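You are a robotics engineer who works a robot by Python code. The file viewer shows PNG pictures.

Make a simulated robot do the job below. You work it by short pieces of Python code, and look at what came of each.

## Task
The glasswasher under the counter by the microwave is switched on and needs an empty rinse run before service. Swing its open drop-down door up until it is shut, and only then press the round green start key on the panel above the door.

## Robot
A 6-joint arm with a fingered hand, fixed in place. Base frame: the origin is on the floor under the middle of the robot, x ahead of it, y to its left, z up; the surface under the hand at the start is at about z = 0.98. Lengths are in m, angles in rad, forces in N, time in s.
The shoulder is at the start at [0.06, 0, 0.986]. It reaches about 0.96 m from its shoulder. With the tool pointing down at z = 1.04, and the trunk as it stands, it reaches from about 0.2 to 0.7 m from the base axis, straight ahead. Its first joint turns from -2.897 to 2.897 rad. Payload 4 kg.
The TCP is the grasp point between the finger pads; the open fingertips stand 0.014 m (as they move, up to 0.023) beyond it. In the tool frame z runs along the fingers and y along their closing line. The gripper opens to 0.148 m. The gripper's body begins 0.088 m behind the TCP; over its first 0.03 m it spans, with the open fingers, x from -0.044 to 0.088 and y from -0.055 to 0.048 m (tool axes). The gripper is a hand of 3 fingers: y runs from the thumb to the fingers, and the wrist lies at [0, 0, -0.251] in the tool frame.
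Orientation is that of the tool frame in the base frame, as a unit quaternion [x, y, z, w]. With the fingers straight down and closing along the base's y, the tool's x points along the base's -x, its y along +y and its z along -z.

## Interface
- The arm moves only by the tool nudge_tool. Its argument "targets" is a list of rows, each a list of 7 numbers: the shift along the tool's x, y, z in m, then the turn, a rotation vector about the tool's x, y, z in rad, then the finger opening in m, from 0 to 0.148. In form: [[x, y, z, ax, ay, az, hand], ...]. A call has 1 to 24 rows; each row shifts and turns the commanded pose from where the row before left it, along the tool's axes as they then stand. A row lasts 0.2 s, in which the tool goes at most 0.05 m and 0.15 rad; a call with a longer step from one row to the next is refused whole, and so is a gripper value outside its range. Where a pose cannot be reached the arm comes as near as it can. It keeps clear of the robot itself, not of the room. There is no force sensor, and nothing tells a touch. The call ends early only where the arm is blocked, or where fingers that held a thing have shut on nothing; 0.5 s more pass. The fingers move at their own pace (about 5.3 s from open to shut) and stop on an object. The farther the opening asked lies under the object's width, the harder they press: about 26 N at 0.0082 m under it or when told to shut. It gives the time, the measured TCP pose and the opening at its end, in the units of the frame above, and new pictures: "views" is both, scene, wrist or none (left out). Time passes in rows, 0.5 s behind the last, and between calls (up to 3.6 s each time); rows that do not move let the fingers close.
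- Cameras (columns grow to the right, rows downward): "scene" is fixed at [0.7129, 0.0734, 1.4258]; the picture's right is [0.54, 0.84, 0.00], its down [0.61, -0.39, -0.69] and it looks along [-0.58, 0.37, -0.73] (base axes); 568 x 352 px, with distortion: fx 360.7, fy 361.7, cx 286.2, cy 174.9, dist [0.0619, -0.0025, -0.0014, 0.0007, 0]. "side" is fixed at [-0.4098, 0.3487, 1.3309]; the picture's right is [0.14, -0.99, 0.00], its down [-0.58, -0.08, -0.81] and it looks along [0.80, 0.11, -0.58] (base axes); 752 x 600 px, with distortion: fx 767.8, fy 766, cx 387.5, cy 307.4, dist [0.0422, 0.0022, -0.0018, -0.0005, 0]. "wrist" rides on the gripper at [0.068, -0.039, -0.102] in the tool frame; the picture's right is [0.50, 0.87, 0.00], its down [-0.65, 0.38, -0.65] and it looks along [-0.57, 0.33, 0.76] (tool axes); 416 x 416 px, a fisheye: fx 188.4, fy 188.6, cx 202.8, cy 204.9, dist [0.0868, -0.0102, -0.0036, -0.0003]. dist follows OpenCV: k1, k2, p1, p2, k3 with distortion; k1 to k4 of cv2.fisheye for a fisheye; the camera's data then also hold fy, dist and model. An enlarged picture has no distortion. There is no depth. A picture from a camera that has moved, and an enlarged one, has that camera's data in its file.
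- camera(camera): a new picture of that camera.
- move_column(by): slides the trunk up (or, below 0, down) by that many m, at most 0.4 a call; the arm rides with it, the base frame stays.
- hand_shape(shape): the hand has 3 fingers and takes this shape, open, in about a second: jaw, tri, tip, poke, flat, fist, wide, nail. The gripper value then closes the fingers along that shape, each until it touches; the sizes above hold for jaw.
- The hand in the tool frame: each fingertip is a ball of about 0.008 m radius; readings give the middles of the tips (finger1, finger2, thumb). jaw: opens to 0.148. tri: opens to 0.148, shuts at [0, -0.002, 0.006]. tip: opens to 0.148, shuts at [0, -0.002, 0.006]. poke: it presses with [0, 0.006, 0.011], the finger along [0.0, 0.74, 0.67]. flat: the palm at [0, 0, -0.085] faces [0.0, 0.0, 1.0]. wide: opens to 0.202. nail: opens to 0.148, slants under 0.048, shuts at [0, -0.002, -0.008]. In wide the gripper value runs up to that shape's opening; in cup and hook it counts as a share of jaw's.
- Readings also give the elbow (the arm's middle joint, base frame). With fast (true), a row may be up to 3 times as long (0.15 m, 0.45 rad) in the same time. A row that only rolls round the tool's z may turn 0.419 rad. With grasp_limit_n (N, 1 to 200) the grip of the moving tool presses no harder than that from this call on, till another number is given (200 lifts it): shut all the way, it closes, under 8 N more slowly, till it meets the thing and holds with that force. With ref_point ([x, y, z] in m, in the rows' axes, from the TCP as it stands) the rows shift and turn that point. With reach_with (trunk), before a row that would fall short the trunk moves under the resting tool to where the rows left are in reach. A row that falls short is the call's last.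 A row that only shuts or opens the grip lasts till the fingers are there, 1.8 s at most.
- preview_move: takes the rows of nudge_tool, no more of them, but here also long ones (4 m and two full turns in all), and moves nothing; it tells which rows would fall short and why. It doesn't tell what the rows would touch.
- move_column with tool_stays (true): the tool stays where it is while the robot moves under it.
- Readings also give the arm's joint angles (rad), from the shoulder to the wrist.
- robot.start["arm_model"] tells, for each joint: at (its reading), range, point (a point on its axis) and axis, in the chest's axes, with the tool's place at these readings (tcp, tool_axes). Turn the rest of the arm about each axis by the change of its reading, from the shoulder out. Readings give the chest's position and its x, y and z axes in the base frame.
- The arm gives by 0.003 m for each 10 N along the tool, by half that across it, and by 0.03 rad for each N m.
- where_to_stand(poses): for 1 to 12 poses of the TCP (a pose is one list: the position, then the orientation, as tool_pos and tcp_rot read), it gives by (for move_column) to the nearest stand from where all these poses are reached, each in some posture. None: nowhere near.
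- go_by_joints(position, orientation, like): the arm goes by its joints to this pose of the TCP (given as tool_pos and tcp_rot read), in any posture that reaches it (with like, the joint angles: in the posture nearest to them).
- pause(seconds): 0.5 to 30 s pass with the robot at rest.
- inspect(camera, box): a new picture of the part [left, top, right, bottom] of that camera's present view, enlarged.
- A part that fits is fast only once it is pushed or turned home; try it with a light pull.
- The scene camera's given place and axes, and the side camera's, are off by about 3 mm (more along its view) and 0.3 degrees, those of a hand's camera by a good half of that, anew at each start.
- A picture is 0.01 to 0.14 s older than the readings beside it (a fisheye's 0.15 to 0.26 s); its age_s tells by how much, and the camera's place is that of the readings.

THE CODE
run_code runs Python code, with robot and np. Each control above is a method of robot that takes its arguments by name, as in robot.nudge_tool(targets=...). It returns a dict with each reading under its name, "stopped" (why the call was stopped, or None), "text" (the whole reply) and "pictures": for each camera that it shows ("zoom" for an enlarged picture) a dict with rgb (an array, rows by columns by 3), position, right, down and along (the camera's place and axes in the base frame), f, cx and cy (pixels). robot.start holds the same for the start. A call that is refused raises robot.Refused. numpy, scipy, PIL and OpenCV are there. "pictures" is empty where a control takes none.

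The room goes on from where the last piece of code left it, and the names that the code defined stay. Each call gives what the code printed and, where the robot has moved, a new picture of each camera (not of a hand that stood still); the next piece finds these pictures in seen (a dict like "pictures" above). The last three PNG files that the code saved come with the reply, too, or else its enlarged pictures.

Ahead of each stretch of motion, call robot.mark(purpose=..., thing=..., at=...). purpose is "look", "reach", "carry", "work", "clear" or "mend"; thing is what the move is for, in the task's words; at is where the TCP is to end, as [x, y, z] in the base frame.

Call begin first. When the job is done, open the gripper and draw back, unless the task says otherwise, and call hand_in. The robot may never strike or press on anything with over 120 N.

Request:
begin()

```text
The code runs in /workdir/runs/start0.
clock: 0.0
tool_pos: [0.0427, 0.5664, 1.0065]
tcp_rot: [0.0, 1.0, -0.001, 0.001]
grip_width: 0.1478
shape: jaw
fingertips: [[0.0707, 0.041, 0.0061], [-0.0702, 0.0409, 0.0063], [0.0, -0.0821, 0.0064]]
joint angles: [-1.599, 0.597, 0.0, 1.194, -0.482, 1.614, -0.454]
elbow: [0.0553, 0.25, 1.2925]
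trunk travel left (down, up): [-0.417, 0.173]
chest position: [-0.0007, 0.0012, 0.987]
chest axes: [[1.0, 0.0004, 0.0006], [-0.0004, 1.0, -0.0016], [-0.0006, 0.0016, 1.0]]
at 0 s; pictures: scene, wrist, side
```

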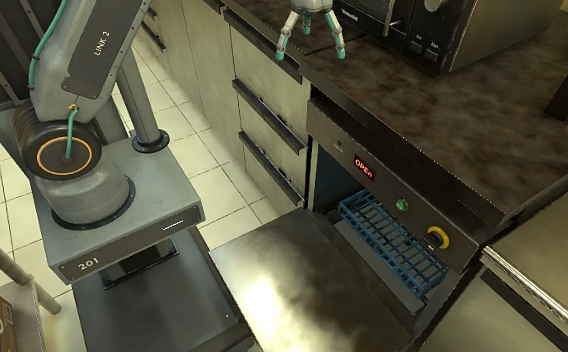

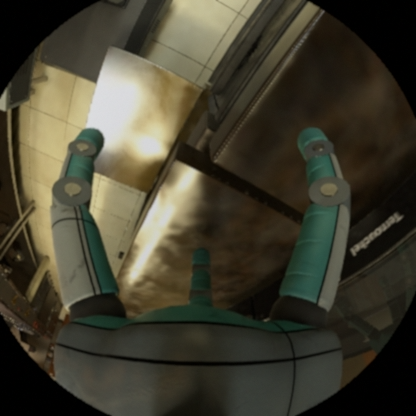

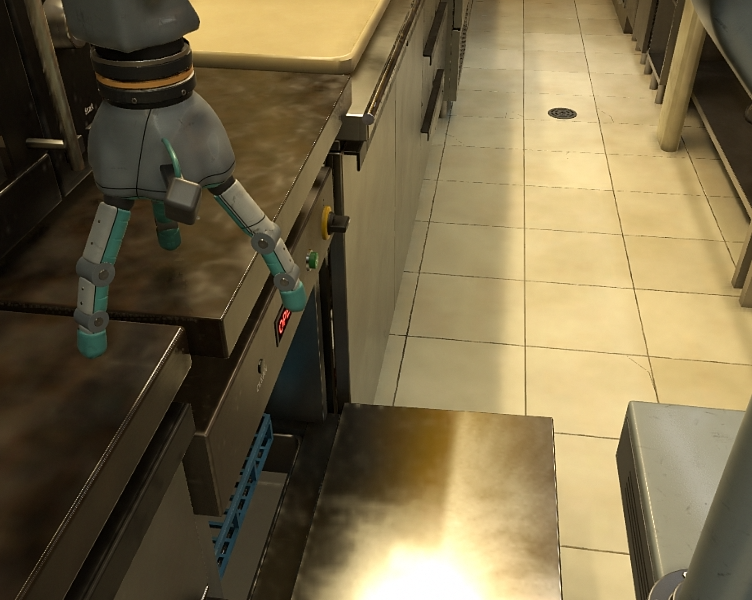

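```python
import json
for k,v in robot.start.items():
    if k=='pictures':
        for c,p in v.items():
            print(c,{a:(b if a!='rgb' else b.shape) for a,b in p.items()})
    else: print(k,v)
from PIL import Image
for c in ['scene','side','wrist']:
    im=Image.fromarray(robot.start['pictures'][c]['rgb'])
    im.resize((im.width*2,im.height*2),Image.LANCZOS).save(c+'0.png')
```

```text
stopped None
text clock: 0.0
tool_pos: [0.0427, 0.5664, 1.0065]
tcp_rot: [0.0, 1.0, -0.001, 0.001]
grip_width: 0.1478
shape: jaw
fingertips: [[0.0707, 0.041, 0.0061], [-0.0702, 0.0409, 0.0063], [0.0, -0.0821, 0.0064]]
joint angles: [-1.599, 0.597, 0.0, 1.194, -0.482, 1.614, -0.454]
elbow: [0.0553, 0.25, 1.2925]
trunk travel left (down, up): [-0.417, 0.173]
chest position: [-0.0007, 0.0012, 0.987]
chest axes: [[1.0, 0.0004, 0.0006], [-0.0004, 1.0, -0.0016], [-0.0006, 0.0016, 1.0]]
clock 0.0
tool_pos [0.0427, 0.5664, 1.0065]
tcp_rot [0.0, 1.0, -0.001, 0.001]
grip_width 0.1478
shape jaw
fingertips [[0.0707, 0.041, 0.0061], [-0.0702, 0.0409, 0.0063], [0.0, -0.0821, 0.0064]]
joint angles [-1.599, 0.597, 0.0, 1.194, -0.482, 1.614, -0.454]
elbow [0.0553, 0.25, 1.2925]
trunk travel left (down, up) [-0.417, 0.173]
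chest position [-0.0007, 0.0012, 0.987]
chest axes [[1.0, 0.0004, 0.0006], [-0.0004, 1.0, -0.0016], [-0.0006, 0.0016, 1.0]]
scene {'position': array([0.7129, 0.0734, 1.4258]), 'right': array([0.5367, 0.8438, 0.    ]), 'down': array([ 0.6135, -0.3902, -0.6865]), 'along': array([-0.5793,  0.3685, -0.7271]), 'f': 360.7, 'cx': 286.2, 'cy': 174.9, 'fy': 361.7, 'dist': array([ 0.0619, -0.0025, -0.0014,  0.0007,  0.    ]), 'model': 'radial', 'age_s': 0.123, 'rgb': (352, 568, 3)}
wrist {'position': array([-0.0248,  0.5261,  1.1083]), 'right': array([-5.015e-01,  8.652e-01,  7.000e-04]), 'down': array([0.6552, 0.3792, 0.6534]), 'along': array([ 0.565 ,  0.3281, -0.757 ]), 'f': 188.4, 'cx': 202.8, 'cy': 204.9, 'fy': 188.6, 'dist': array([ 0.0868, -0.0102, -0.0036, -0.0003]), 'model': 'fisheye', 'age_s': 0.177, 'rgb': (416, 416, 3)}
side {'position': array([-0.4098,  0.3487,  1.3309]), 'right': array([ 0.1388, -0.9903,  0.    ]), 'down': array([-0.5783, -0.0811, -0.8118]), 'along': array([ 0.8039,  0.1127, -0.584 ]), 'f': 767.8, 'cx': 387.5, 'cy': 307.4, 'fy': 766.0, 'dist': array([ 0.0422,  0.0022, -0.0018, -0.0005,  0.    ]), 'model': 'radial', 'age_s': 0.098, 'rgb': (600, 752, 3)}
arm_model {'at': [-1.59925, 0.59673, 0.0, 1.19328, -0.48119, 1.61391, -0.45309], 'range': [[-2.86234, 2.86234], [-1.46608, 2.05949], [0.0, 0.0], [0.03491, 2.56563], [-2.86234, 2.86234], [-2.86234, 2.86234], [-3.00197, 3.00197]], 'point': [[0.0605, -0.0013, -0.1655], [0.0606, -0.0015, 0.0005], [0.0587, 0.0644, 0.0979], [0.0536, 0.2493, 0.3041], [0.0506, 0.3548, 0.3193], [0.0447, 0.5618, 0.2736], [0.0446, 0.562, 0.2036]], 'axis': [[-0.0006, 0.0016, -1.0], [-0.9996, -0.0285, 0.0005], [0.0, 0.0, 0.0], [-0.9996, -0.0285, 0.0005], [-0.0279, 0.976, -0.2158], [-0.779, 0.3799, -0.4988], [-0.0007, 0.0021, -1.0]],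 'slides': [False, False, False, False, False, False, False], 'tcp': [0.0445, 0.5624, 0.0229], 'tool_axes': [[-1.0, -0.0003, 0.0007], [-0.0003, 1.0, 0.0021], [-0.0007, 0.0021, -1.0]]}
at 0 s; pictures: scene0.png, side0.png, wrist0.png
```

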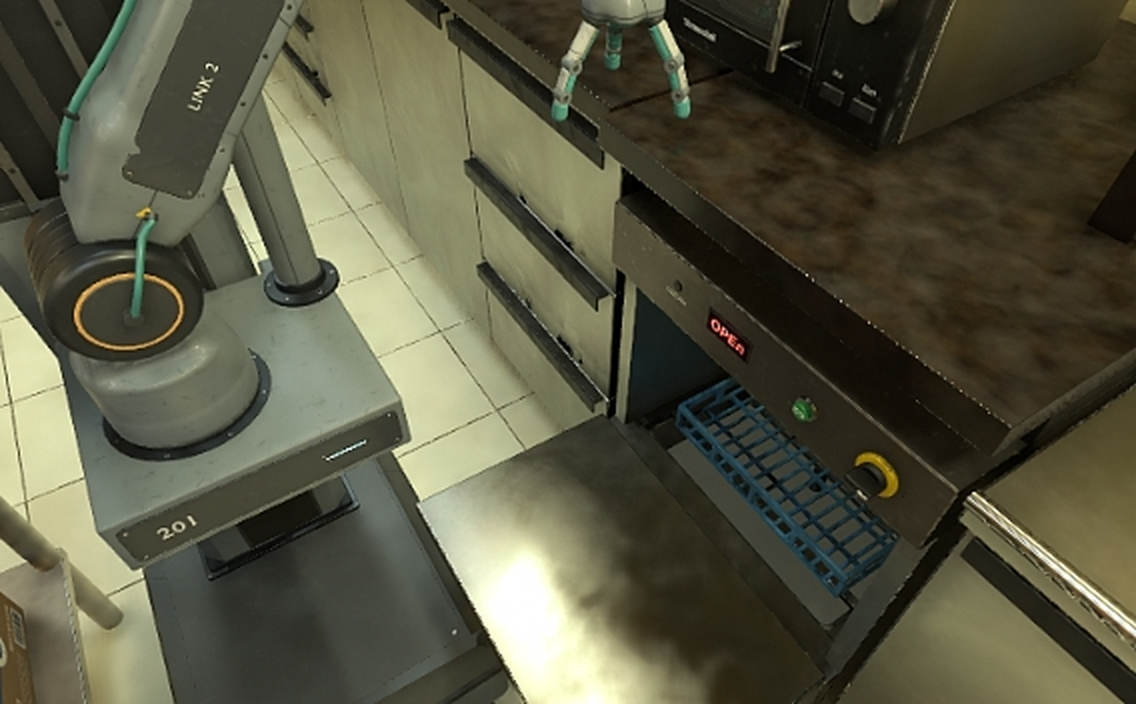

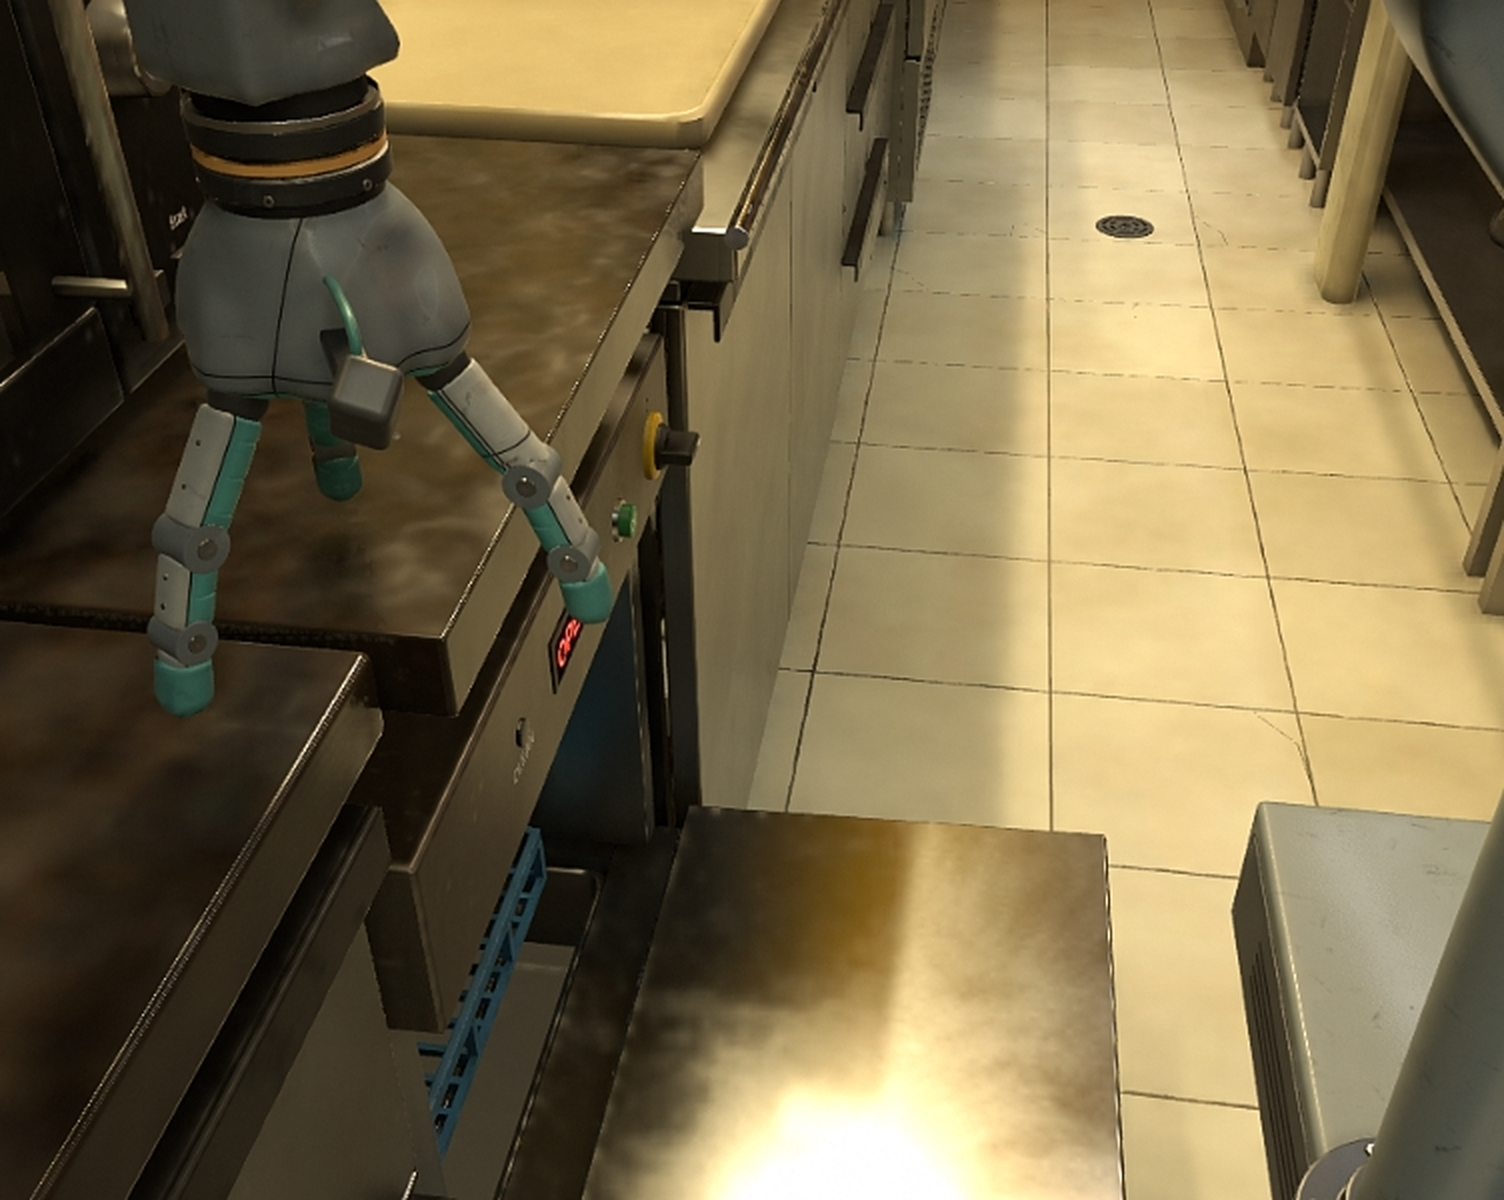

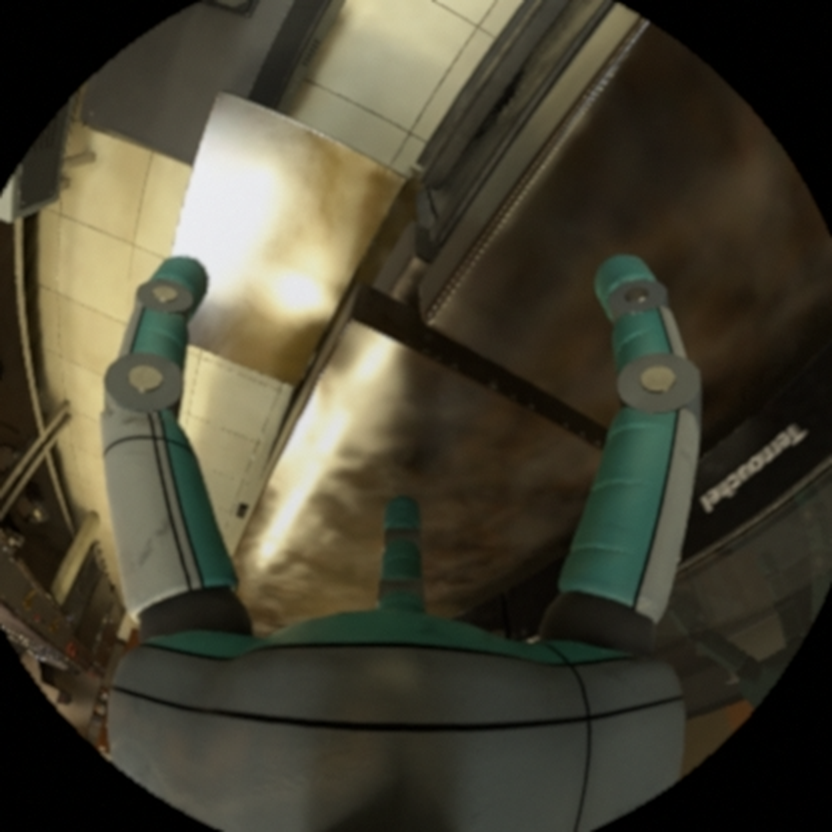

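```python
import cv2
from scipy.spatial.transform import Rotation as Rot
P0=robot.start['pictures']
def ray(p,u,v):
    K=np.array([[p['f'],0,p['cx']],[0,p.get('fy',p['f']),p['cy']],[0,0,1.]])
    pt=np.array([[[u,v]]],float)
    m=p.get('model')
    if m=='fisheye': x=cv2.fisheye.undistortPoints(pt,K,np.array(p['dist']))[0,0]
    elif 'dist' in p and p['dist'] is not None: x=cv2.undistortPoints(pt,K,np.array(p['dist']))[0,0]
    else: x=np.array([(u-p['cx'])/K[0,0],(v-p['cy'])/K[1,1]])
    d=x[0]*np.array(p['right'])+x[1]*np.array(p['down'])+np.array(p['along'])
    return np.array(p['position']),d/np.linalg.norm(d)
def proj(p,X):
    X=np.atleast_2d(np.array(X,float))
    R=np.array([p['right'],p['down'],p['along']])
    Y=(X-p['position'])@R.T
    K=np.array([[p['f'],0,p['cx']],[0,p.get('fy',p['f']),p['cy']],[0,0,1.]])
    if p.get('model')=='fisheye':
        o=cv2.fisheye.projectPoints(Y.reshape(-1,1,3),np.zeros(3),np.zeros(3),K,np.array(p['dist']))[0]
    else:
        o=cv2.projectPoints(Y,np.zeros(3),np.zeros(3),K,np.array(p['dist']) if p.get('dist') is not None else np.zeros(5))[0]
    return o.reshape(-1,2)
def tri(*rs):
    A=np.zeros((3,3));b=np.zeros(3)
    for o,d in rs:
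        M=np.eye(3)-np.outer(d,d);A+=M;b+=M@o
    X=np.linalg.solve(A,b)
    return X,[float(np.linalg.norm(np.cross(X-o,d))) for o,d in rs]
def onplane(r,ax,val):
    o,d=r; return o+d*(val-o[ax])/d[ax]
Z={}
def zoom(name,cam,box):
    r=robot.inspect(camera=cam,box=box)
    p=r['pictures']['zoom'];Z[name]=p
    Image.fromarray(p['rgb']).save(name+'.png')
    print(name,{a:(b if a!='rgb' else b.shape) for a,b in p.items()})
    return p
zoom('a','scene',[290,100,480,290])
zoom('b','scene',[190,180,370,352])
zoom('c','side',[170,150,400,450])
```

```text
a {'position': array([0.7129, 0.0734, 1.4258]), 'right': array([0.5367, 0.8438, 0.    ]), 'down': array([ 0.6135, -0.3902, -0.6865]), 'along': array([-0.5793,  0.3685, -0.7271]), 'f': 670.9, 'cx': 103.4, 'cy': 138.4, 'age_s': 0.123, 'rgb': (351, 568, 3)}
b {'position': array([0.7129, 0.0734, 1.4258]), 'right': array([0.5367, 0.8438, 0.    ]), 'down': array([ 0.6135, -0.3902, -0.6865]), 'along': array([-0.5793,  0.3685, -0.7271]), 'f': 747.5, 'cx': 296.7, 'cy': -10.7, 'age_s': 0.123, 'rgb': (351, 568, 3)}
c {'position': array([-0.4098,  0.3487,  1.3309]), 'right': array([ 0.1388, -0.9903,  0.    ]), 'down': array([-0.5783, -0.0811, -0.8118]), 'along': array([ 0.8039,  0.1127, -0.584 ]), 'f': 1532.4, 'cx': 579.6, 'cy': 313.8, 'age_s': 0.098, 'rgb': (599, 752, 3)}
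at 0 s; pictures: a.png, b.png, c.png
```

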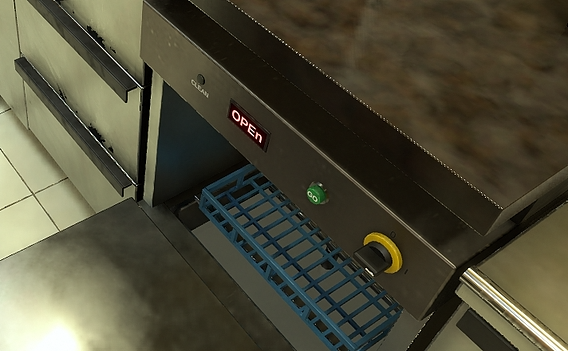

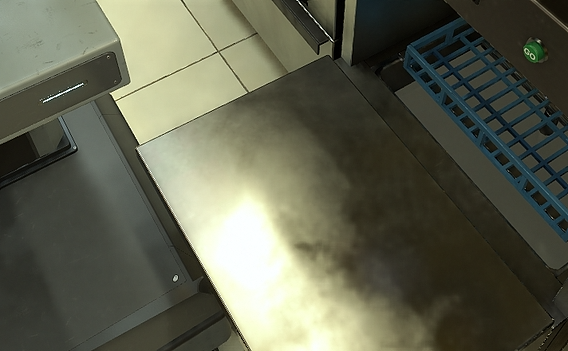

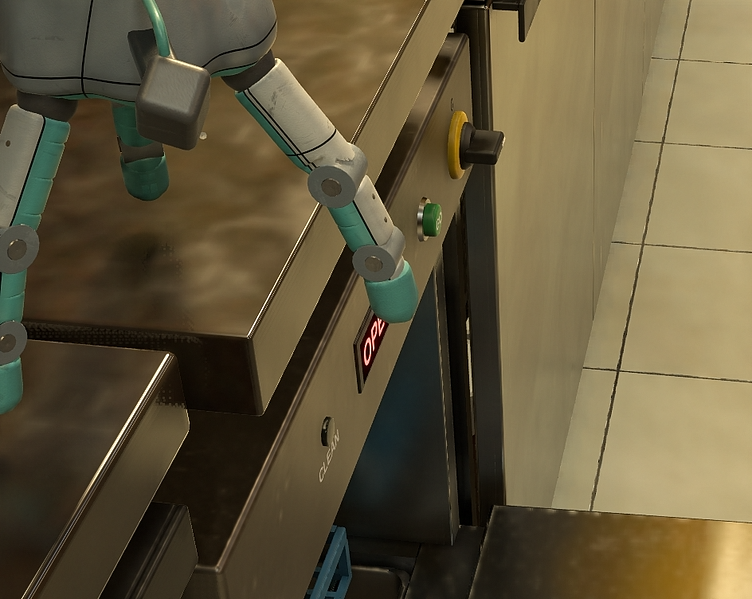

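```python
zoom('a','scene',[372,185,432,225])
zoom('b','side',[280,225,345,290])
zoom('c','scene',[190,235,270,290])
```

```text
a {'position': array([0.7129, 0.0734, 1.4258]), 'right': array([0.5367, 0.8438, 0.    ]), 'down': array([ 0.6135, -0.3902, -0.6865]), 'along': array([-0.5793,  0.3685, -0.7271]), 'f': 3188.5, 'cx': -731.3, 'cy': -89.1, 'age_s': 0.123, 'rgb': (351, 568, 3)}
b {'position': array([-0.4098,  0.3487,  1.3309]), 'right': array([ 0.1388, -0.9903,  0.    ]), 'down': array([-0.5783, -0.0811, -0.8118]), 'along': array([ 0.8039,  0.1127, -0.584 ]), 'f': 7064.1, 'cx': 1065.2, 'cy': 759.2, 'age_s': 0.098, 'rgb': (599, 752, 3)}
c {'position': array([0.7129, 0.0734, 1.4258]), 'right': array([0.5367, 0.8438, 0.    ]), 'down': array([ 0.6135, -0.3902, -0.6865]), 'along': array([-0.5793,  0.3685, -0.7271]), 'f': 2320.2, 'cx': 643.7, 'cy': -384.0, 'age_s': 0.123, 'rgb': (351, 568, 3)}
at 0 s; pictures: a.png, b.png, c.png
```

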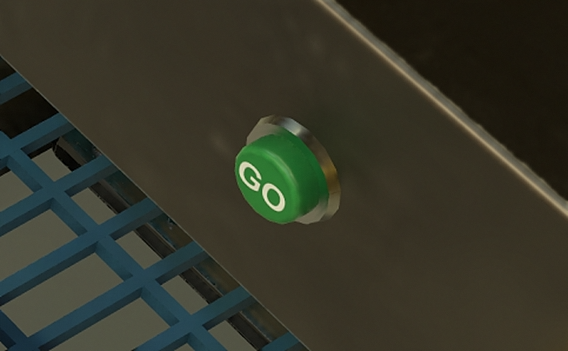

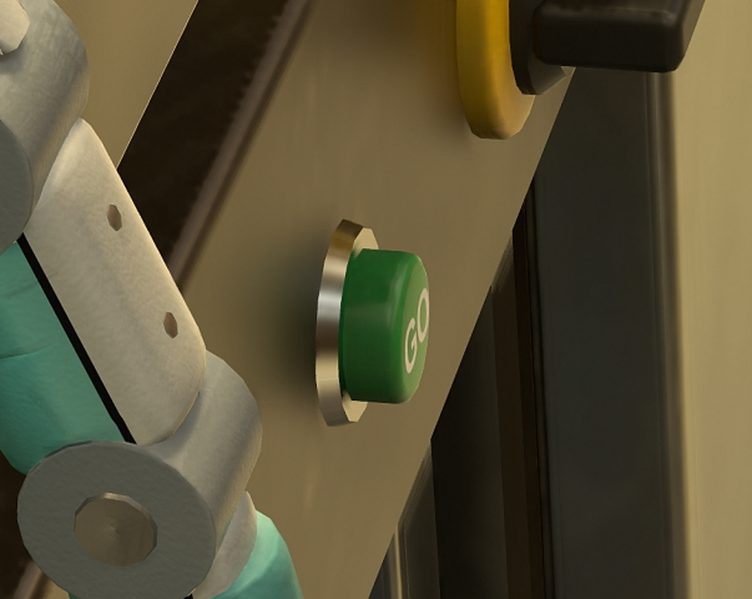

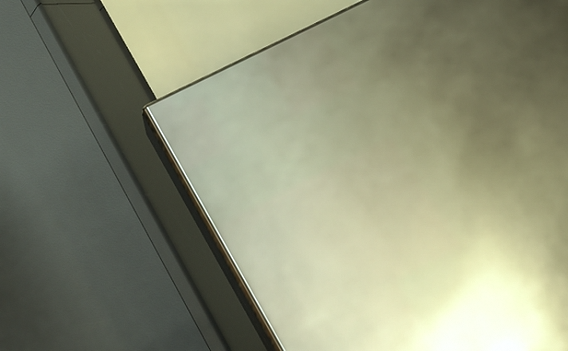

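```python
zoom('d','scene',[270,180,360,236])
zoom('e','scene',[360,290,460,352])
zoom('f','side',[290,370,400,460])
```

```text
d {'position': array([0.7129, 0.0734, 1.4258]), 'right': array([0.5367, 0.8438, 0.    ]), 'down': array([ 0.6135, -0.3902, -0.6865]), 'along': array([-0.5793,  0.3685, -0.7271]), 'f': 2270.3, 'cx': 103.4, 'cy': -32.3, 'age_s': 0.123, 'rgb': (351, 568, 3)}
e {'position': array([0.7129, 0.0734, 1.4258]), 'right': array([0.5367, 0.8438, 0.    ]), 'down': array([ 0.6135, -0.3902, -0.6865]), 'along': array([-0.5793,  0.3685, -0.7271]), 'f': 2066.1, 'cx': -412.1, 'cy': -645.8, 'age_s': 0.123, 'rgb': (351, 568, 3)}
f {'position': array([-0.4098,  0.3487,  1.3309]), 'right': array([ 0.1388, -0.9903,  0.    ]), 'down': array([-0.5783, -0.0811, -0.8118]), 'along': array([ 0.8039,  0.1127, -0.584 ]), 'f': 5105.0, 'cx': 658.1, 'cy': -417.4, 'age_s': 0.098, 'rgb': (599, 752, 3)}
at 0 s; pictures: d.png, e.png, f.png
```

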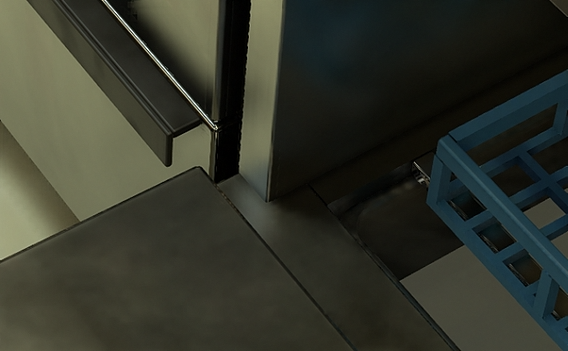

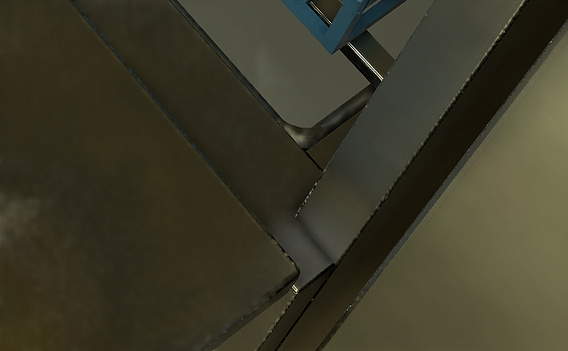

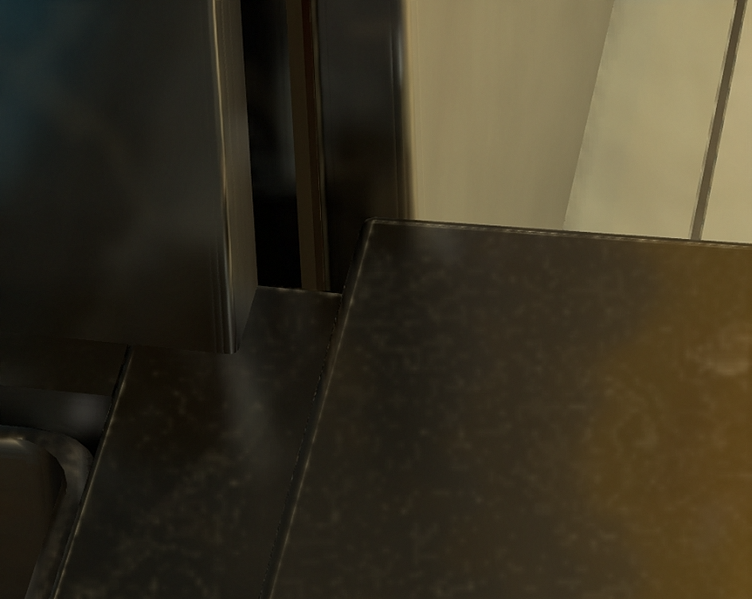

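```python
zoom('g','side',[490,380,660,520])
zoom('h','wrist',[70,30,230,210])
zoom('i','scene',[200,280,300,352])
```

```text
g {'position': array([-0.4098,  0.3487,  1.3309]), 'right': array([ 0.1388, -0.9903,  0.    ]), 'down': array([-0.5783, -0.0811, -0.8118]), 'along': array([ 0.8039,  0.1127, -0.584 ]), 'f': 3285.6, 'cx': -423.1, 'cy': -310.8, 'age_s': 0.098, 'rgb': (599, 752, 3)}
h {'position': array([-0.0248,  0.5261,  1.1083]), 'right': array([-5.015e-01,  8.652e-01,  7.000e-04]), 'down': array([0.6552, 0.3792, 0.6534]), 'along': array([ 0.565 ,  0.3281, -0.757 ]), 'f': 275.0, 'cx': 336.8, 'cy': 407.2, 'age_s': 0.177, 'rgb': (416, 416, 3)}
i {'position': array([0.7129, 0.0734, 1.4258]), 'right': array([0.5367, 0.8438, 0.    ]), 'down': array([ 0.6135, -0.3902, -0.6865]), 'along': array([-0.5793,  0.3685, -0.7271]), 'f': 1798.8, 'cx': 463.0, 'cy': -519.3, 'age_s': 0.123, 'rgb': (351, 568, 3)}
at 0 s; pictures: g.png, h.png, i.png
```

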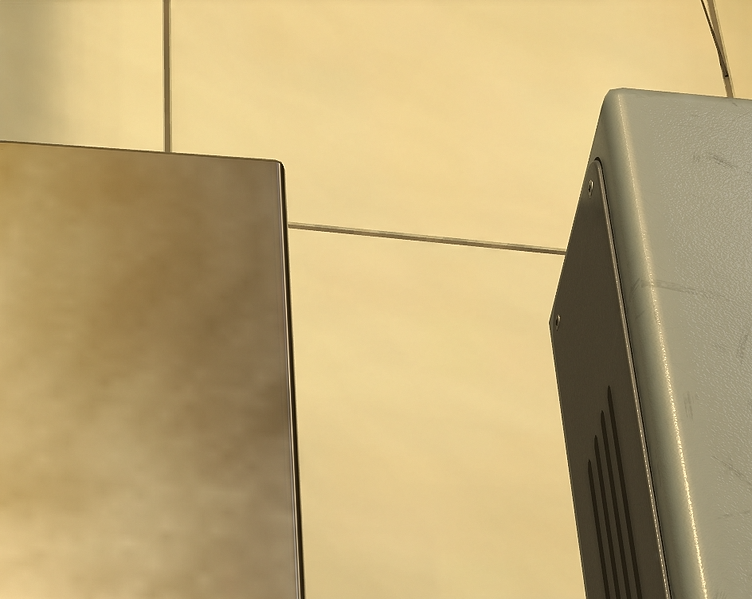

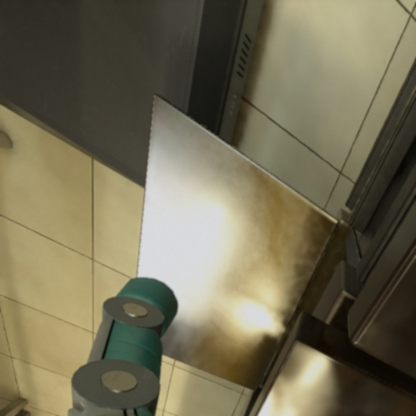

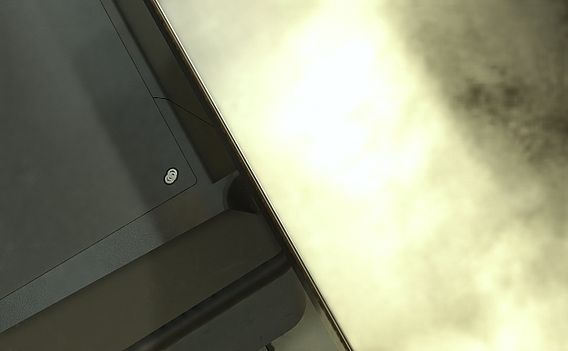

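```python
np.set_printoptions(precision=4,suppress=True)
key=tri(ray(Z['a'],262,187),ray(Z['b'],416,330));print('key',key)
print('hinge far (+x) corner',tri(ray(Z['e'],299,274),ray(Z['f'],368,220)))
print('hinge near corner',tri(ray(Z['d'],199,166),ray(Z['h'],337,222)))
print('free near corner',tri(ray(Z['c'],144,106),ray(Z['h'],154,95)))
S=P0['scene'];D=P0['side'];W=P0['wrist']
print('panel top near',tri(ray(S,309,101),ray(D,207,436)))
print('panel bottom near',tri(ray(S,307,132),ray(D,221,515)))
print('panel top far',tri(ray(S,479,246),ray(D,331,168)))
print('counter near top',tri(ray(S,301,62),ray(D,222,319)))
print('counter far top',tri(ray(S,505,214),ray(D,350,75)))
print('chest corner',tri(ray(S,200,200),ray(Z['g'],612,90)))
for z in [0.40,0.42,0.44,0.46,0.48,0.5]:
    print(z,onplane(ray(Z['g'],283,161),2,z),onplane(ray(Z['c'],144,106),2,z),onplane(ray(Z['i'],352,350),2,z),onplane(ray(Z['g'],302,598),2,z),onplane(ray(Z['d'],199,166),2,z))
```

```text
key (array([0.423 , 0.5577, 0.791 ]), [0.001614053887171404, 0.0016140538871713215])
hinge far (+x) corner (array([0.5905, 0.5662, 0.3824]), [0.002365378624064048, 0.0023653786240639455])
hinge near corner (array([0.048 , 0.5671, 0.3831]), [0.003921735785806257, 0.003921735785806169])
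free near corner (array([0.0467, 0.1997, 0.3936]), [0.003839755334411908, 0.003839755334411916])
panel top near (array([0.0469, 0.5721, 0.8427]), [0.0010278704422246143, 0.0010278704422244042])
panel bottom near (array([0.0475, 0.5722, 0.7346]), [0.002473095246564839, 0.0024730952465650603])
panel top far (array([0.5915, 0.5714, 0.8441]), [0.00035400717175827296, 0.0003540071717583998])
counter near top (array([0.0494, 0.5411, 0.9708]), [0.003174331488306167, 0.0031743314883063683])
counter far top (array([0.6027, 0.5406, 0.9763]), [0.001652901405299234, 0.0016529014052992959])
chest corner (array([0.1839, 0.187 , 0.8087]), [0.0018026789938564195, 0.0018026789938565301])
0.4 [0.5877 0.2002 0.4   ] [0.0479 0.1962 0.4   ] [0.4068 0.1973 0.4   ] [0.3669 0.201  0.4   ] [0.0572 0.5556 0.4   ]
0.42 [0.5663 0.2034 0.42  ] [0.0609 0.1938 0.42  ] [0.4128 0.1949 0.42  ] [0.3502 0.2042 0.42  ] [0.07   0.5462 0.42  ]
0.44 [0.5448 0.2066 0.44  ] [0.0739 0.1914 0.44  ] [0.4188 0.1924 0.44  ] [0.3335 0.2074 0.44  ] [0.0827 0.5368 0.44  ]
0.46 [0.5234 0.2098 0.46  ] [0.0868 0.189  0.46  ] [0.4247 0.19   0.46  ] [0.3168 0.2105 0.46  ] [0.0955 0.5274 0.46  ]
0.48 [0.502  0.2129 0.48  ] [0.0998 0.1866 0.48  ] [0.4307 0.1876 0.48  ] [0.3001 0.2137 0.48  ] [0.1083 0.518  0.48  ]
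0.5 [0.4805 0.2161 0.5   ] [0.1128 0.1842 0.5   ] [0.4367 0.1852 0.5   ] [0.2834 0.2169 0.5   ] [0.1211 0.5086 0.5   ]
at 0 s; pictures: none, as the robot has not moved
```

```python
print('wall inner front bottom far',tri(ray(Z['e'],296,217),ray(Z['f'],233,352)))
print('wall outer front bottom far',tri(ray(Z['e'],334,263),ray(Z['f'],258,287)))
print('rack far top corner',tri(ray(S,419,289),ray(D,268,415)))
print('main switch tip',tri(ray(S,429,243),ray(D,348,223)))
print('table leg foot',onplane(ray(D,668,150),2,0),onplane(ray(D,748,305),2,0),onplane(ray(S,56,311),2,0))
zoom('j','scene',[200,245,240,275])
zoom('k','scene',[60,190,290,352])
zoom('l','wrist',[10,0,190,130])
```

```text
wall inner front bottom far (array([0.5658, 0.5998, 0.3523]), [0.002321688018561649, 0.0023216880185619715])
wall outer front bottom far (array([0.5925, 0.5989, 0.3518]), [0.0018123898746991245, 0.001812389874699099])
rack far top corner (array([0.5057, 0.676 , 0.4151]), [0.007260295025421735, 0.007260295025421821])
main switch tip (array([0.5244, 0.536 , 0.7938]), [1.1323384122610432e-05, 1.1323384122558637e-05])
table leg foot [ 2.6796 -0.382   0.    ] [ 1.5806 -0.4476  0.    ] [-0.2889 -0.3605  0.    ]
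j {'position': array([0.7129, 0.0734, 1.4258]), 'right': array([0.5367, 0.8438, 0.    ]), 'down': array([ 0.6135, -0.3902, -0.6865]), 'along': array([-0.5793,  0.3685, -0.7271]), 'f': 4248.5, 'cx': 1060.3, 'cy': -819.8, 'age_s': 0.123, 'rgb': (351, 568, 3)}
k {'position': array([0.7129, 0.0734, 1.4258]), 'right': array([0.5367, 0.8438, 0.    ]), 'down': array([ 0.6135, -0.3902, -0.6865]), 'along': array([-0.5793,  0.3685, -0.7271]), 'f': 793.5, 'cx': 523.2, 'cy': -33.0, 'age_s': 0.123, 'rgb': (351, 568, 3)}
l {'position': array([-0.0248,  0.5261,  1.1083]), 'right': array([-0.5015,  0.8652,  0.0007]), 'down': array([0.6552, 0.3792, 0.6534]), 'along': array([ 0.565 ,  0.3281, -0.757 ]), 'f': 200.6, 'cx': 430.0, 'cy': 430.0, 'age_s': 0.177, 'rgb': (416, 416, 3)}
at 0 s; pictures: j.png, k.png, l.png
```

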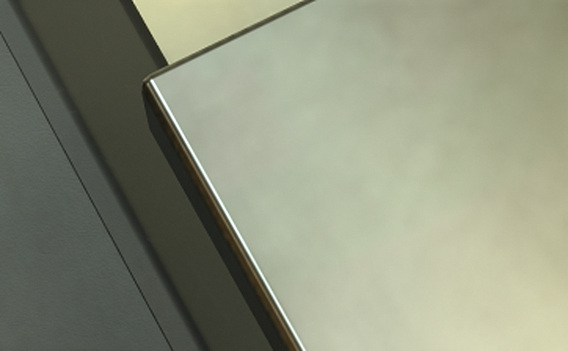

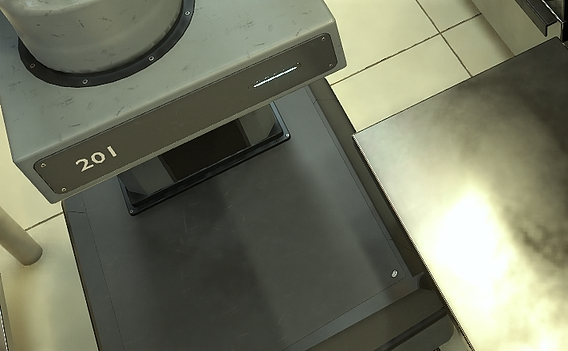

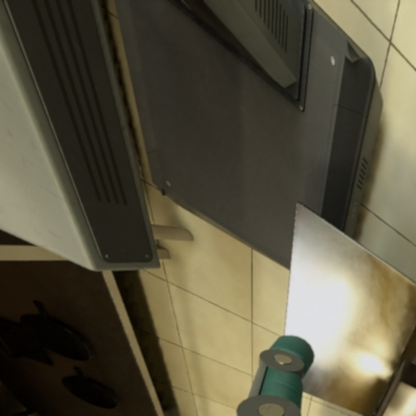

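```python
c,e=tri(ray(Z['k'],290,138),ray(Z['l'],303,110));print('col base corner',c,e)
for z in [c[2]-0.01,c[2]]:
    print(z,'col -y',onplane(ray(Z['k'],132,215),2,z),'deck corner',onplane(ray(Z['i'],197,195),2,z),'screw',onplane(ray(Z['i'],171,176),2,z),'front edge',onplane(ray(Z['i'],0,328),2,z),onplane(ray(Z['i'],225,210),2,z),'wrist front edge',onplane(ray(Z['l'],162,195),2,z),onplane(ray(Z['l'],288,268),2,z))
for z in [0.1,0.15,0.2]:
    print(z,'bumper',onplane(ray(Z['i'],305,310),2,z),onplane(ray(Z['i'],285,255),2,z))
print('chest bottom',tri(ray(Z['k'],345,66),ray(Z['g'],550,322),ray(Z['l'],160,266)))
print('chest top',tri(ray(Z['k'],333,20),ray(Z['g'],610,92),ray(Z['l'],95,269)))
# door thickness
top=onplane(ray(Z['j'],143,82),0,0.047);print(top,onplane(ray(Z['j'],149,126),0,0.047))
# arm model
AM=robot.start['arm_model']
at=np.array(AM['at']);pts=np.array(AM['point']);axs=np.array(AM['axis']);rng=np.array(AM['range'])
def fk(q,chest=np.array([-0.0007,0.0012,0.987])):
    R=np.eye(3);t=np.zeros(3);J=[]
    for i in range(7):
        J.append(R@pts[i]+t+chest)
        if np.linalg.norm(axs[i])<.5: continue
        Ri=Rot.from_rotvec(axs[i]/np.linalg.norm(axs[i])*(q[i]-at[i])).as_matrix()
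        t=t+R@(pts[i]-Ri@pts[i]);R=R@Ri
    return R@np.array(AM['tcp'])+t+chest,R@np.array(AM['tool_axes']).T,np.array(J)
from scipy.optimize import least_squares
idx=[0,1,3,4,5,6]
def ik(p,R,q0,dz=0):
    ch=np.array([-0.0007,0.0012,0.987+dz])
    def f(x):
        q=np.zeros(7);q[idx]=x
        P,RR,_=fk(q,ch)
        return np.r_[P-p,0.3*Rot.from_matrix(RR@R.T).as_rotvec()]
    s=least_squares(f,np.array(q0)[idx])
    q=np.zeros(7);q[idx]=s.x
    return q,np.linalg.norm(s.fun)
def Rp(phi,yaw=0):
    phi=np.radians(phi)
    return Rot.from_euler('z',yaw,degrees=True).as_matrix()@np.array([[-1,0,0],[0,np.sin(phi),np.cos(phi)],[0,np.cos(phi),-np.sin(phi)]]).T
print(fk(robot.start['joint angles']))
```

```text
col base corner [-0.1053  0.1249  0.2384] [0.002976346098149429, 0.0029763460981494672]
0.22836947295785295 col -y [-0.1164 -0.1421  0.2284] deck corner [0.2158 0.1797 0.2284] screw [0.195  0.1708 0.2284] front edge [0.2245 0.0364 0.2284] [0.2346 0.1909 0.2284] wrist front edge [ 0.2452 -0.2086  0.2284] [0.2428 0.1217 0.2284]
0.23836947295785296 col -y [-0.1095 -0.1403  0.2384] deck corner [0.2199 0.1788 0.2384] screw [0.1993 0.17   0.2384] front edge [0.2286 0.0367 0.2384] [0.2386 0.1899 0.2384] wrist front edge [ 0.2421 -0.2003  0.2384] [0.2398 0.1263 0.2384]
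0.1 bumper [0.2764 0.2188 0.1   ] [0.2354 0.2251 0.1   ]
0.15 bumper [0.2928 0.2134 0.15  ] [0.2534 0.2194 0.15  ]
0.2 bumper [0.3093 0.2079 0.2   ] [0.2714 0.2137 0.2   ]
chest bottom (array([0.1819, 0.1882, 0.731 ]), [0.0038147532707723383, 0.0026400189973133834, 0.002372337343251995])
chest top (array([0.1819, 0.1884, 0.8076]), [0.0036067728720368983, 0.0021189309061652277, 0.0030461874282112075])
[0.047  0.1954 0.397 ] [0.047  0.1935 0.3754]
(array([0.0441, 0.5634, 1.0095]), array([[-1.    , -0.0011,  0.0001],
       [-0.0011,  1.    ,  0.0011],
       [-0.0001,  0.0011, -1.    ]]), array([[ 0.0598, -0.0001,  0.8215],
       [ 0.0599, -0.0003,  0.9875],
       [ 0.058 ,  0.0656,  1.0849],
       [ 0.053 ,  0.2506,  1.291 ],
       [ 0.05  ,  0.3561,  1.3061],
       [ 0.0441,  0.5631,  1.2602],
       [ 0.0441,  0.5632,  1.1902]]))
at 0 s; pictures: none, as the robot has not moved
```

```python
from scipy.interpolate import CubicSpline
TIP=np.array([0,0.041,0.006])
def tcp_from_tip(tip,R,T=TIP): return np.array(tip)-R@T
H=np.array([0.570,0.358])
def doorpt(th,s,n,x=0.40):
    th=np.radians(th)
    u=np.array([-np.cos(th),np.sin(th)]);nn=np.array([-np.sin(th),-np.cos(th)])
    return np.r_[x,H+s*u+n*nn]
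p0=np.array(robot.start['tool_pos'])
for phi,dz in [(25,-0.15),(30,-0.13)]:
    print('phi',phi,'dz',dz)
    pre=tcp_from_tip([0.40,0.16,0.335],Rp(phi))
    end=pre-np.array([0,0,dz])
    way=np.array([p0,[0.13,0.47,1.025],[0.30,0.33,0.93],[0.39,0.20,0.70],end])
    d=np.r_[0,np.cumsum(np.linalg.norm(np.diff(way,axis=0),axis=1))];cs=CubicSpline(d/d[-1],way,bc_type='natural')
    q=np.array(robot.start['joint angles'])
    for t in np.linspace(0,1,23):
        ph=90+(phi-90)*t
        q,e=ik(cs(t),Rp(ph),q);J=fk(q)[2]
        print(round(t,2),cs(t),round(ph),q[idx].round(2),round(e,4),'elbow',J[3].round(2),'wrist',J[5].round(2))
    for th in range(0,91,10):
        p=tcp_from_tip(doorpt(th,0.352,0.008),Rp(phi))
        q,e=ik(p,Rp(phi),q,dz);print(th,p,q[idx].round(2),round(e,4))
    p=tcp_from_tip(key[0],Rp(35),np.array([0,0.006,0.011]));q,e=ik(p,Rp(35),q,dz);print('key',q[idx].round(2),e)
```

```text
phi 25 dz -0.15
0.0 [0.0427 0.5664 1.0065] 90 [-1.6   0.61  1.18 -0.48  1.61 -0.45] 0.0 elbow [0.05 0.25 1.29] wrist [0.04 0.57 1.26]
0.05 [0.0693 0.5351 1.0155] 87 [-1.55  0.48  1.39 -0.42  1.46 -0.44] 0.0 elbow [0.06 0.21 1.32] wrist [0.07 0.52 1.27]
0.09 [0.0964 0.5045 1.0224] 84 [-1.5   0.36  1.55 -0.37  1.33 -0.45] 0.0 elbow [0.07 0.17 1.34] wrist [0.1  0.48 1.27]
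0.14 [0.1247 0.4752 1.0251] 81 [-1.42  0.27  1.7  -0.31  1.21 -0.49] 0.0 elbow [0.08 0.14 1.36] wrist [0.12 0.44 1.27]
0.18 [0.1545 0.4477 1.0219] 78 [-1.34  0.19  1.82 -0.24  1.09 -0.56] 0.0 elbow [0.09 0.11 1.37] wrist [0.15 0.4  1.27]
0.23 [0.1854 0.4219 1.0127] 75 [-1.23  0.13  1.94 -0.14  0.97 -0.66] 0.0 elbow [0.09 0.08 1.37] wrist [0.19 0.36 1.26]
0.27 [0.2164 0.3976 0.9982] 72 [-1.12  0.1   2.05 -0.02  0.85 -0.81] 0.0 elbow [0.09 0.07 1.37] wrist [0.22 0.32 1.24]
0.32 [0.2464 0.3743 0.9791] 69 [-0.99  0.09  2.14  0.14  0.73 -1.01] 0.0 elbow [0.1  0.06 1.37] wrist [0.25 0.29 1.21]
0.36 [0.2747 0.3519 0.9561] 66 [-0.87  0.11  2.23  0.35  0.64 -1.28] 0.0 elbow [0.11 0.06 1.37] wrist [0.27 0.25 1.19]
0.41 [0.3001 0.3299 0.9299] 63 [-0.74  0.15  2.3   0.62  0.57 -1.63] 0.0 elbow [0.13 0.06 1.37] wrist [0.3  0.22 1.15]
0.45 [0.322  0.3081 0.9011] 60 [-0.62  0.22  2.36  0.91  0.56 -2.03] 0.0 elbow [0.16 0.07 1.36] wrist [0.32 0.18 1.12]
0.5 [0.3404 0.2868 0.8701] 58 [-0.5   0.31  2.4   1.18  0.59 -2.44] 0.0 elbow [0.2  0.07 1.35] wrist [0.34 0.15 1.08]
0.55 [0.3557 0.2662 0.8371] 55 [-0.39  0.42  2.43  1.36  0.66 -2.8 ] 0.0 elbow [0.24 0.07 1.33] wrist [0.36 0.12 1.04]
0.59 [0.3681 0.2466 0.8024] 52 [-0.29  0.55  2.44  1.47  0.74 -3.09] 0.0 elbow [0.29 0.07 1.3 ] wrist [0.37 0.09 1.  ]
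0.64 [0.3779 0.2282 0.7663] 49 [-0.2   0.69  2.43  1.52  0.83 -3.32] 0.0 elbow [0.33 0.05 1.27] wrist [0.38 0.06 0.95]
0.68 [0.3856 0.2115 0.7289] 46 [-0.11  0.84  2.39  1.53  0.91 -3.5 ] 0.0 elbow [0.37 0.03 1.22] wrist [0.39 0.04 0.91]
0.73 [0.3912 0.1966 0.6907] 43 [-0.04  0.98  2.33  1.5   0.98 -3.63] 0.0 elbow [0.41 0.01 1.17] wrist [0.39 0.01 0.86]
0.77 [0.3952 0.1836 0.6517] 40 [ 0.03  1.12  2.25  1.45  1.04 -3.72] 0.0 elbow [ 0.43 -0.01  1.12] wrist [ 0.4  -0.01  0.81]
0.82 [0.3978 0.1724 0.6121] 37 [ 0.08  1.26  2.15  1.39  1.09 -3.77] 0.0 elbow [ 0.44 -0.03  1.07] wrist [ 0.4  -0.03  0.76]
0.86 [0.3993 0.1624 0.5721] 34 [ 0.13  1.39  2.03  1.32  1.13 -3.79] 0.0 elbow [ 0.45 -0.05  1.02] wrist [ 0.4  -0.05  0.71]
0.91 [0.4    0.1535 0.5317] 31 [ 0.18  1.52  1.9   1.24  1.18 -3.78] 0.0 elbow [ 0.45 -0.07  0.97] wrist [ 0.4  -0.06  0.66]
0.95 [0.4001 0.1452 0.4911] 28 [ 0.22  1.65  1.74  1.15  1.23 -3.76] 0.0 elbow [ 0.44 -0.09  0.92] wrist [ 0.4  -0.08  0.61]
1.0 [0.4    0.1372 0.4504] 25 [ 0.26  1.78  1.56  1.05  1.29 -3.71] 0.0 elbow [ 0.42 -0.1   0.87] wrist [ 0.4  -0.09  0.56]
0 [0.4    0.1952 0.3154] [ 0.09  1.74  1.64  1.22  1.33 -3.78] 0.0
10 [0.4    0.1992 0.3766] [ 0.08  1.59  1.83  1.25  1.33 -3.83] 0.0
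20 [0.4    0.2137 0.4363] [ 0.04  1.44  1.99  1.29  1.35 -3.84] 0.0
30 [0.4    0.2384 0.4924] [-0.03  1.29  2.12  1.34  1.37 -3.83] 0.0
40 [0.4    0.2724 0.5435] [-0.13  1.15  2.21  1.41  1.39 -3.77] 0.0
50 [0.4    0.3148 0.5879] [-0.25  1.03  2.25  1.49  1.38 -3.67] 0.0
60 [0.4    0.3643 0.6242] [-0.38  0.93  2.24  1.58  1.35 -3.54] 0.0
70 [0.4    0.4193 0.6514] [-0.51  0.86  2.18  1.69  1.28 -3.4 ] 0.0
80 [0.4    0.4782 0.6686] [-0.64  0.84  2.08  1.78  1.19 -3.26] 0.0
90 [0.4    0.5392 0.6754] [-0.74  0.87  1.94  1.86  1.08 -3.12] 0.0
key [-0.75  0.61  1.77  1.4   0.74 -2.34] 8.325165580243076e-14
phi 30 dz -0.13
0.0 [0.0427 0.5664 1.0065] 90 [-1.6   0.61  1.18 -0.48  1.61 -0.45] 0.0 elbow [0.05 0.25 1.29] wrist [0.04 0.57 1.26]
0.05 [0.0698 0.5345 1.0156] 87 [-1.55  0.48  1.38 -0.42  1.46 -0.44] 0.0 elbow [0.06 0.21 1.32] wrist [0.07 0.52 1.27]
0.09 [0.0975 0.5033 1.0226] 85 [-1.49  0.37  1.55 -0.37  1.34 -0.46] 0.0 elbow [0.07 0.17 1.34] wrist [0.1  0.48 1.27]
0.14 [0.1264 0.4735 1.0251] 82 [-1.42  0.27  1.69 -0.32  1.23 -0.5 ] 0.0 elbow [0.08 0.14 1.36] wrist [0.13 0.44 1.27]
0.18 [0.1569 0.4455 1.0214] 79 [-1.33  0.19  1.82 -0.25  1.11 -0.57] 0.0 elbow [0.09 0.11 1.37] wrist [0.16 0.4  1.27]
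0.23 [0.1885 0.4194 1.0115] 76 [-1.23  0.14  1.93 -0.16  0.99 -0.67] 0.0 elbow [0.09 0.09 1.37] wrist [0.19 0.36 1.26]
0.27 [0.22   0.3947 0.9961] 74 [-1.11  0.11  2.04 -0.05  0.87 -0.81] 0.0 elbow [0.1  0.07 1.37] wrist [0.22 0.32 1.24]
0.32 [0.2505 0.3712 0.9761] 71 [-0.99  0.1   2.13  0.1   0.76 -0.99] 0.0 elbow [0.1  0.06 1.37] wrist [0.25 0.29 1.21]
0.36 [0.279  0.3484 0.9521] 68 [-0.86  0.12  2.21  0.3   0.66 -1.24] 0.0 elbow [0.12 0.06 1.37] wrist [0.28 0.26 1.18]
0.41 [0.3043 0.326  0.9249] 65 [-0.74  0.17  2.28  0.54  0.58 -1.56] 0.0 elbow [0.14 0.07 1.37] wrist [0.3  0.22 1.15]
0.45 [0.3259 0.3039 0.8951] 63 [-0.62  0.23  2.34  0.83  0.54 -1.95] 0.0 elbow [0.16 0.07 1.36] wrist [0.33 0.19 1.12]
0.5 [0.344  0.2823 0.863 ] 60 [-0.51  0.32  2.39  1.11  0.55 -2.36] 0.0 elbow [0.2  0.08 1.35] wrist [0.34 0.16 1.08]
0.55 [0.3588 0.2614 0.8289] 57 [-0.4   0.43  2.42  1.33  0.6  -2.74] 0.0 elbow [0.24 0.08 1.33] wrist [0.36 0.13 1.04]
0.59 [0.3708 0.2417 0.7932] 55 [-0.3   0.56  2.43  1.48  0.68 -3.05] 0.0 elbow [0.29 0.07 1.3 ] wrist [0.37 0.1  1.  ]
0.64 [0.3802 0.2234 0.756 ] 52 [-0.21  0.7   2.41  1.55  0.77 -3.29] 0.0 elbow [0.33 0.06 1.26] wrist [0.38 0.07 0.95]
0.68 [0.3874 0.2068 0.7176] 49 [-0.13  0.84  2.38  1.57  0.85 -3.48] 0.0 elbow [0.37 0.04 1.22] wrist [0.39 0.04 0.91]
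0.73 [0.3927 0.1922 0.6784] 46 [-0.06  0.98  2.32  1.56  0.91 -3.62] 0.0 elbow [0.41 0.02 1.17] wrist [0.39 0.02 0.86]
0.77 [0.3964 0.1796 0.6384] 44 [ 0.01  1.12  2.25  1.52  0.97 -3.71] 0.0 elbow [ 0.43 -0.    1.12] wrist [ 0.4  -0.    0.81]
0.82 [0.3987 0.1686 0.5979] 41 [ 0.06  1.26  2.15  1.47  1.02 -3.76] 0.0 elbow [ 0.44 -0.02  1.07] wrist [ 0.4  -0.02  0.76]
0.86 [0.4    0.1589 0.557 ] 38 [ 0.11  1.39  2.03  1.4   1.06 -3.78] 0.0 elbow [ 0.45 -0.04  1.02] wrist [ 0.4  -0.04  0.71]
0.91 [0.4004 0.1501 0.5157] 35 [ 0.16  1.52  1.9   1.32  1.09 -3.78] 0.0 elbow [ 0.45 -0.06  0.97] wrist [ 0.4  -0.05  0.66]
0.95 [0.4003 0.1421 0.4741] 33 [ 0.2   1.64  1.75  1.23  1.14 -3.75] 0.0 elbow [ 0.44 -0.08  0.92] wrist [ 0.4  -0.07  0.61]
1.0 [0.4    0.1343 0.4325] 30 [ 0.24  1.77  1.57  1.13  1.19 -3.7 ] 0.0 elbow [ 0.43 -0.09  0.87] wrist [ 0.4  -0.08  0.56]
0 [0.4    0.1923 0.3175] [ 0.07  1.74  1.65  1.3   1.23 -3.76] 0.0
10 [0.4    0.1963 0.3787] [ 0.06  1.59  1.84  1.33  1.24 -3.81] 0.0
20 [0.4    0.2108 0.4384] [ 0.02  1.43  2.    1.37  1.25 -3.82] 0.0
30 [0.4    0.2355 0.4946] [-0.05  1.29  2.12  1.42  1.27 -3.8 ] 0.0
40 [0.4    0.2695 0.5456] [-0.15  1.15  2.21  1.48  1.28 -3.74] 0.0
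50 [0.4    0.3119 0.59  ] [-0.27  1.02  2.24  1.55  1.28 -3.63] 0.0
60 [0.4    0.3614 0.6263] [-0.4   0.92  2.23  1.64  1.23 -3.5 ] 0.0
70 [0.4    0.4164 0.6535] [-0.53  0.86  2.17  1.72  1.16 -3.34] 0.0
80 [0.4    0.4753 0.6708] [-0.65  0.84  2.06  1.8   1.07 -3.19] 0.0
90 [0.4    0.5363 0.6775] [-0.75  0.87  1.92  1.86  0.97 -3.05] 0.0
key [-0.75  0.65  1.79  1.46  0.75 -2.42] 6.832647626809589e-09
at 0 s; pictures: none, as the robot has not moved
```

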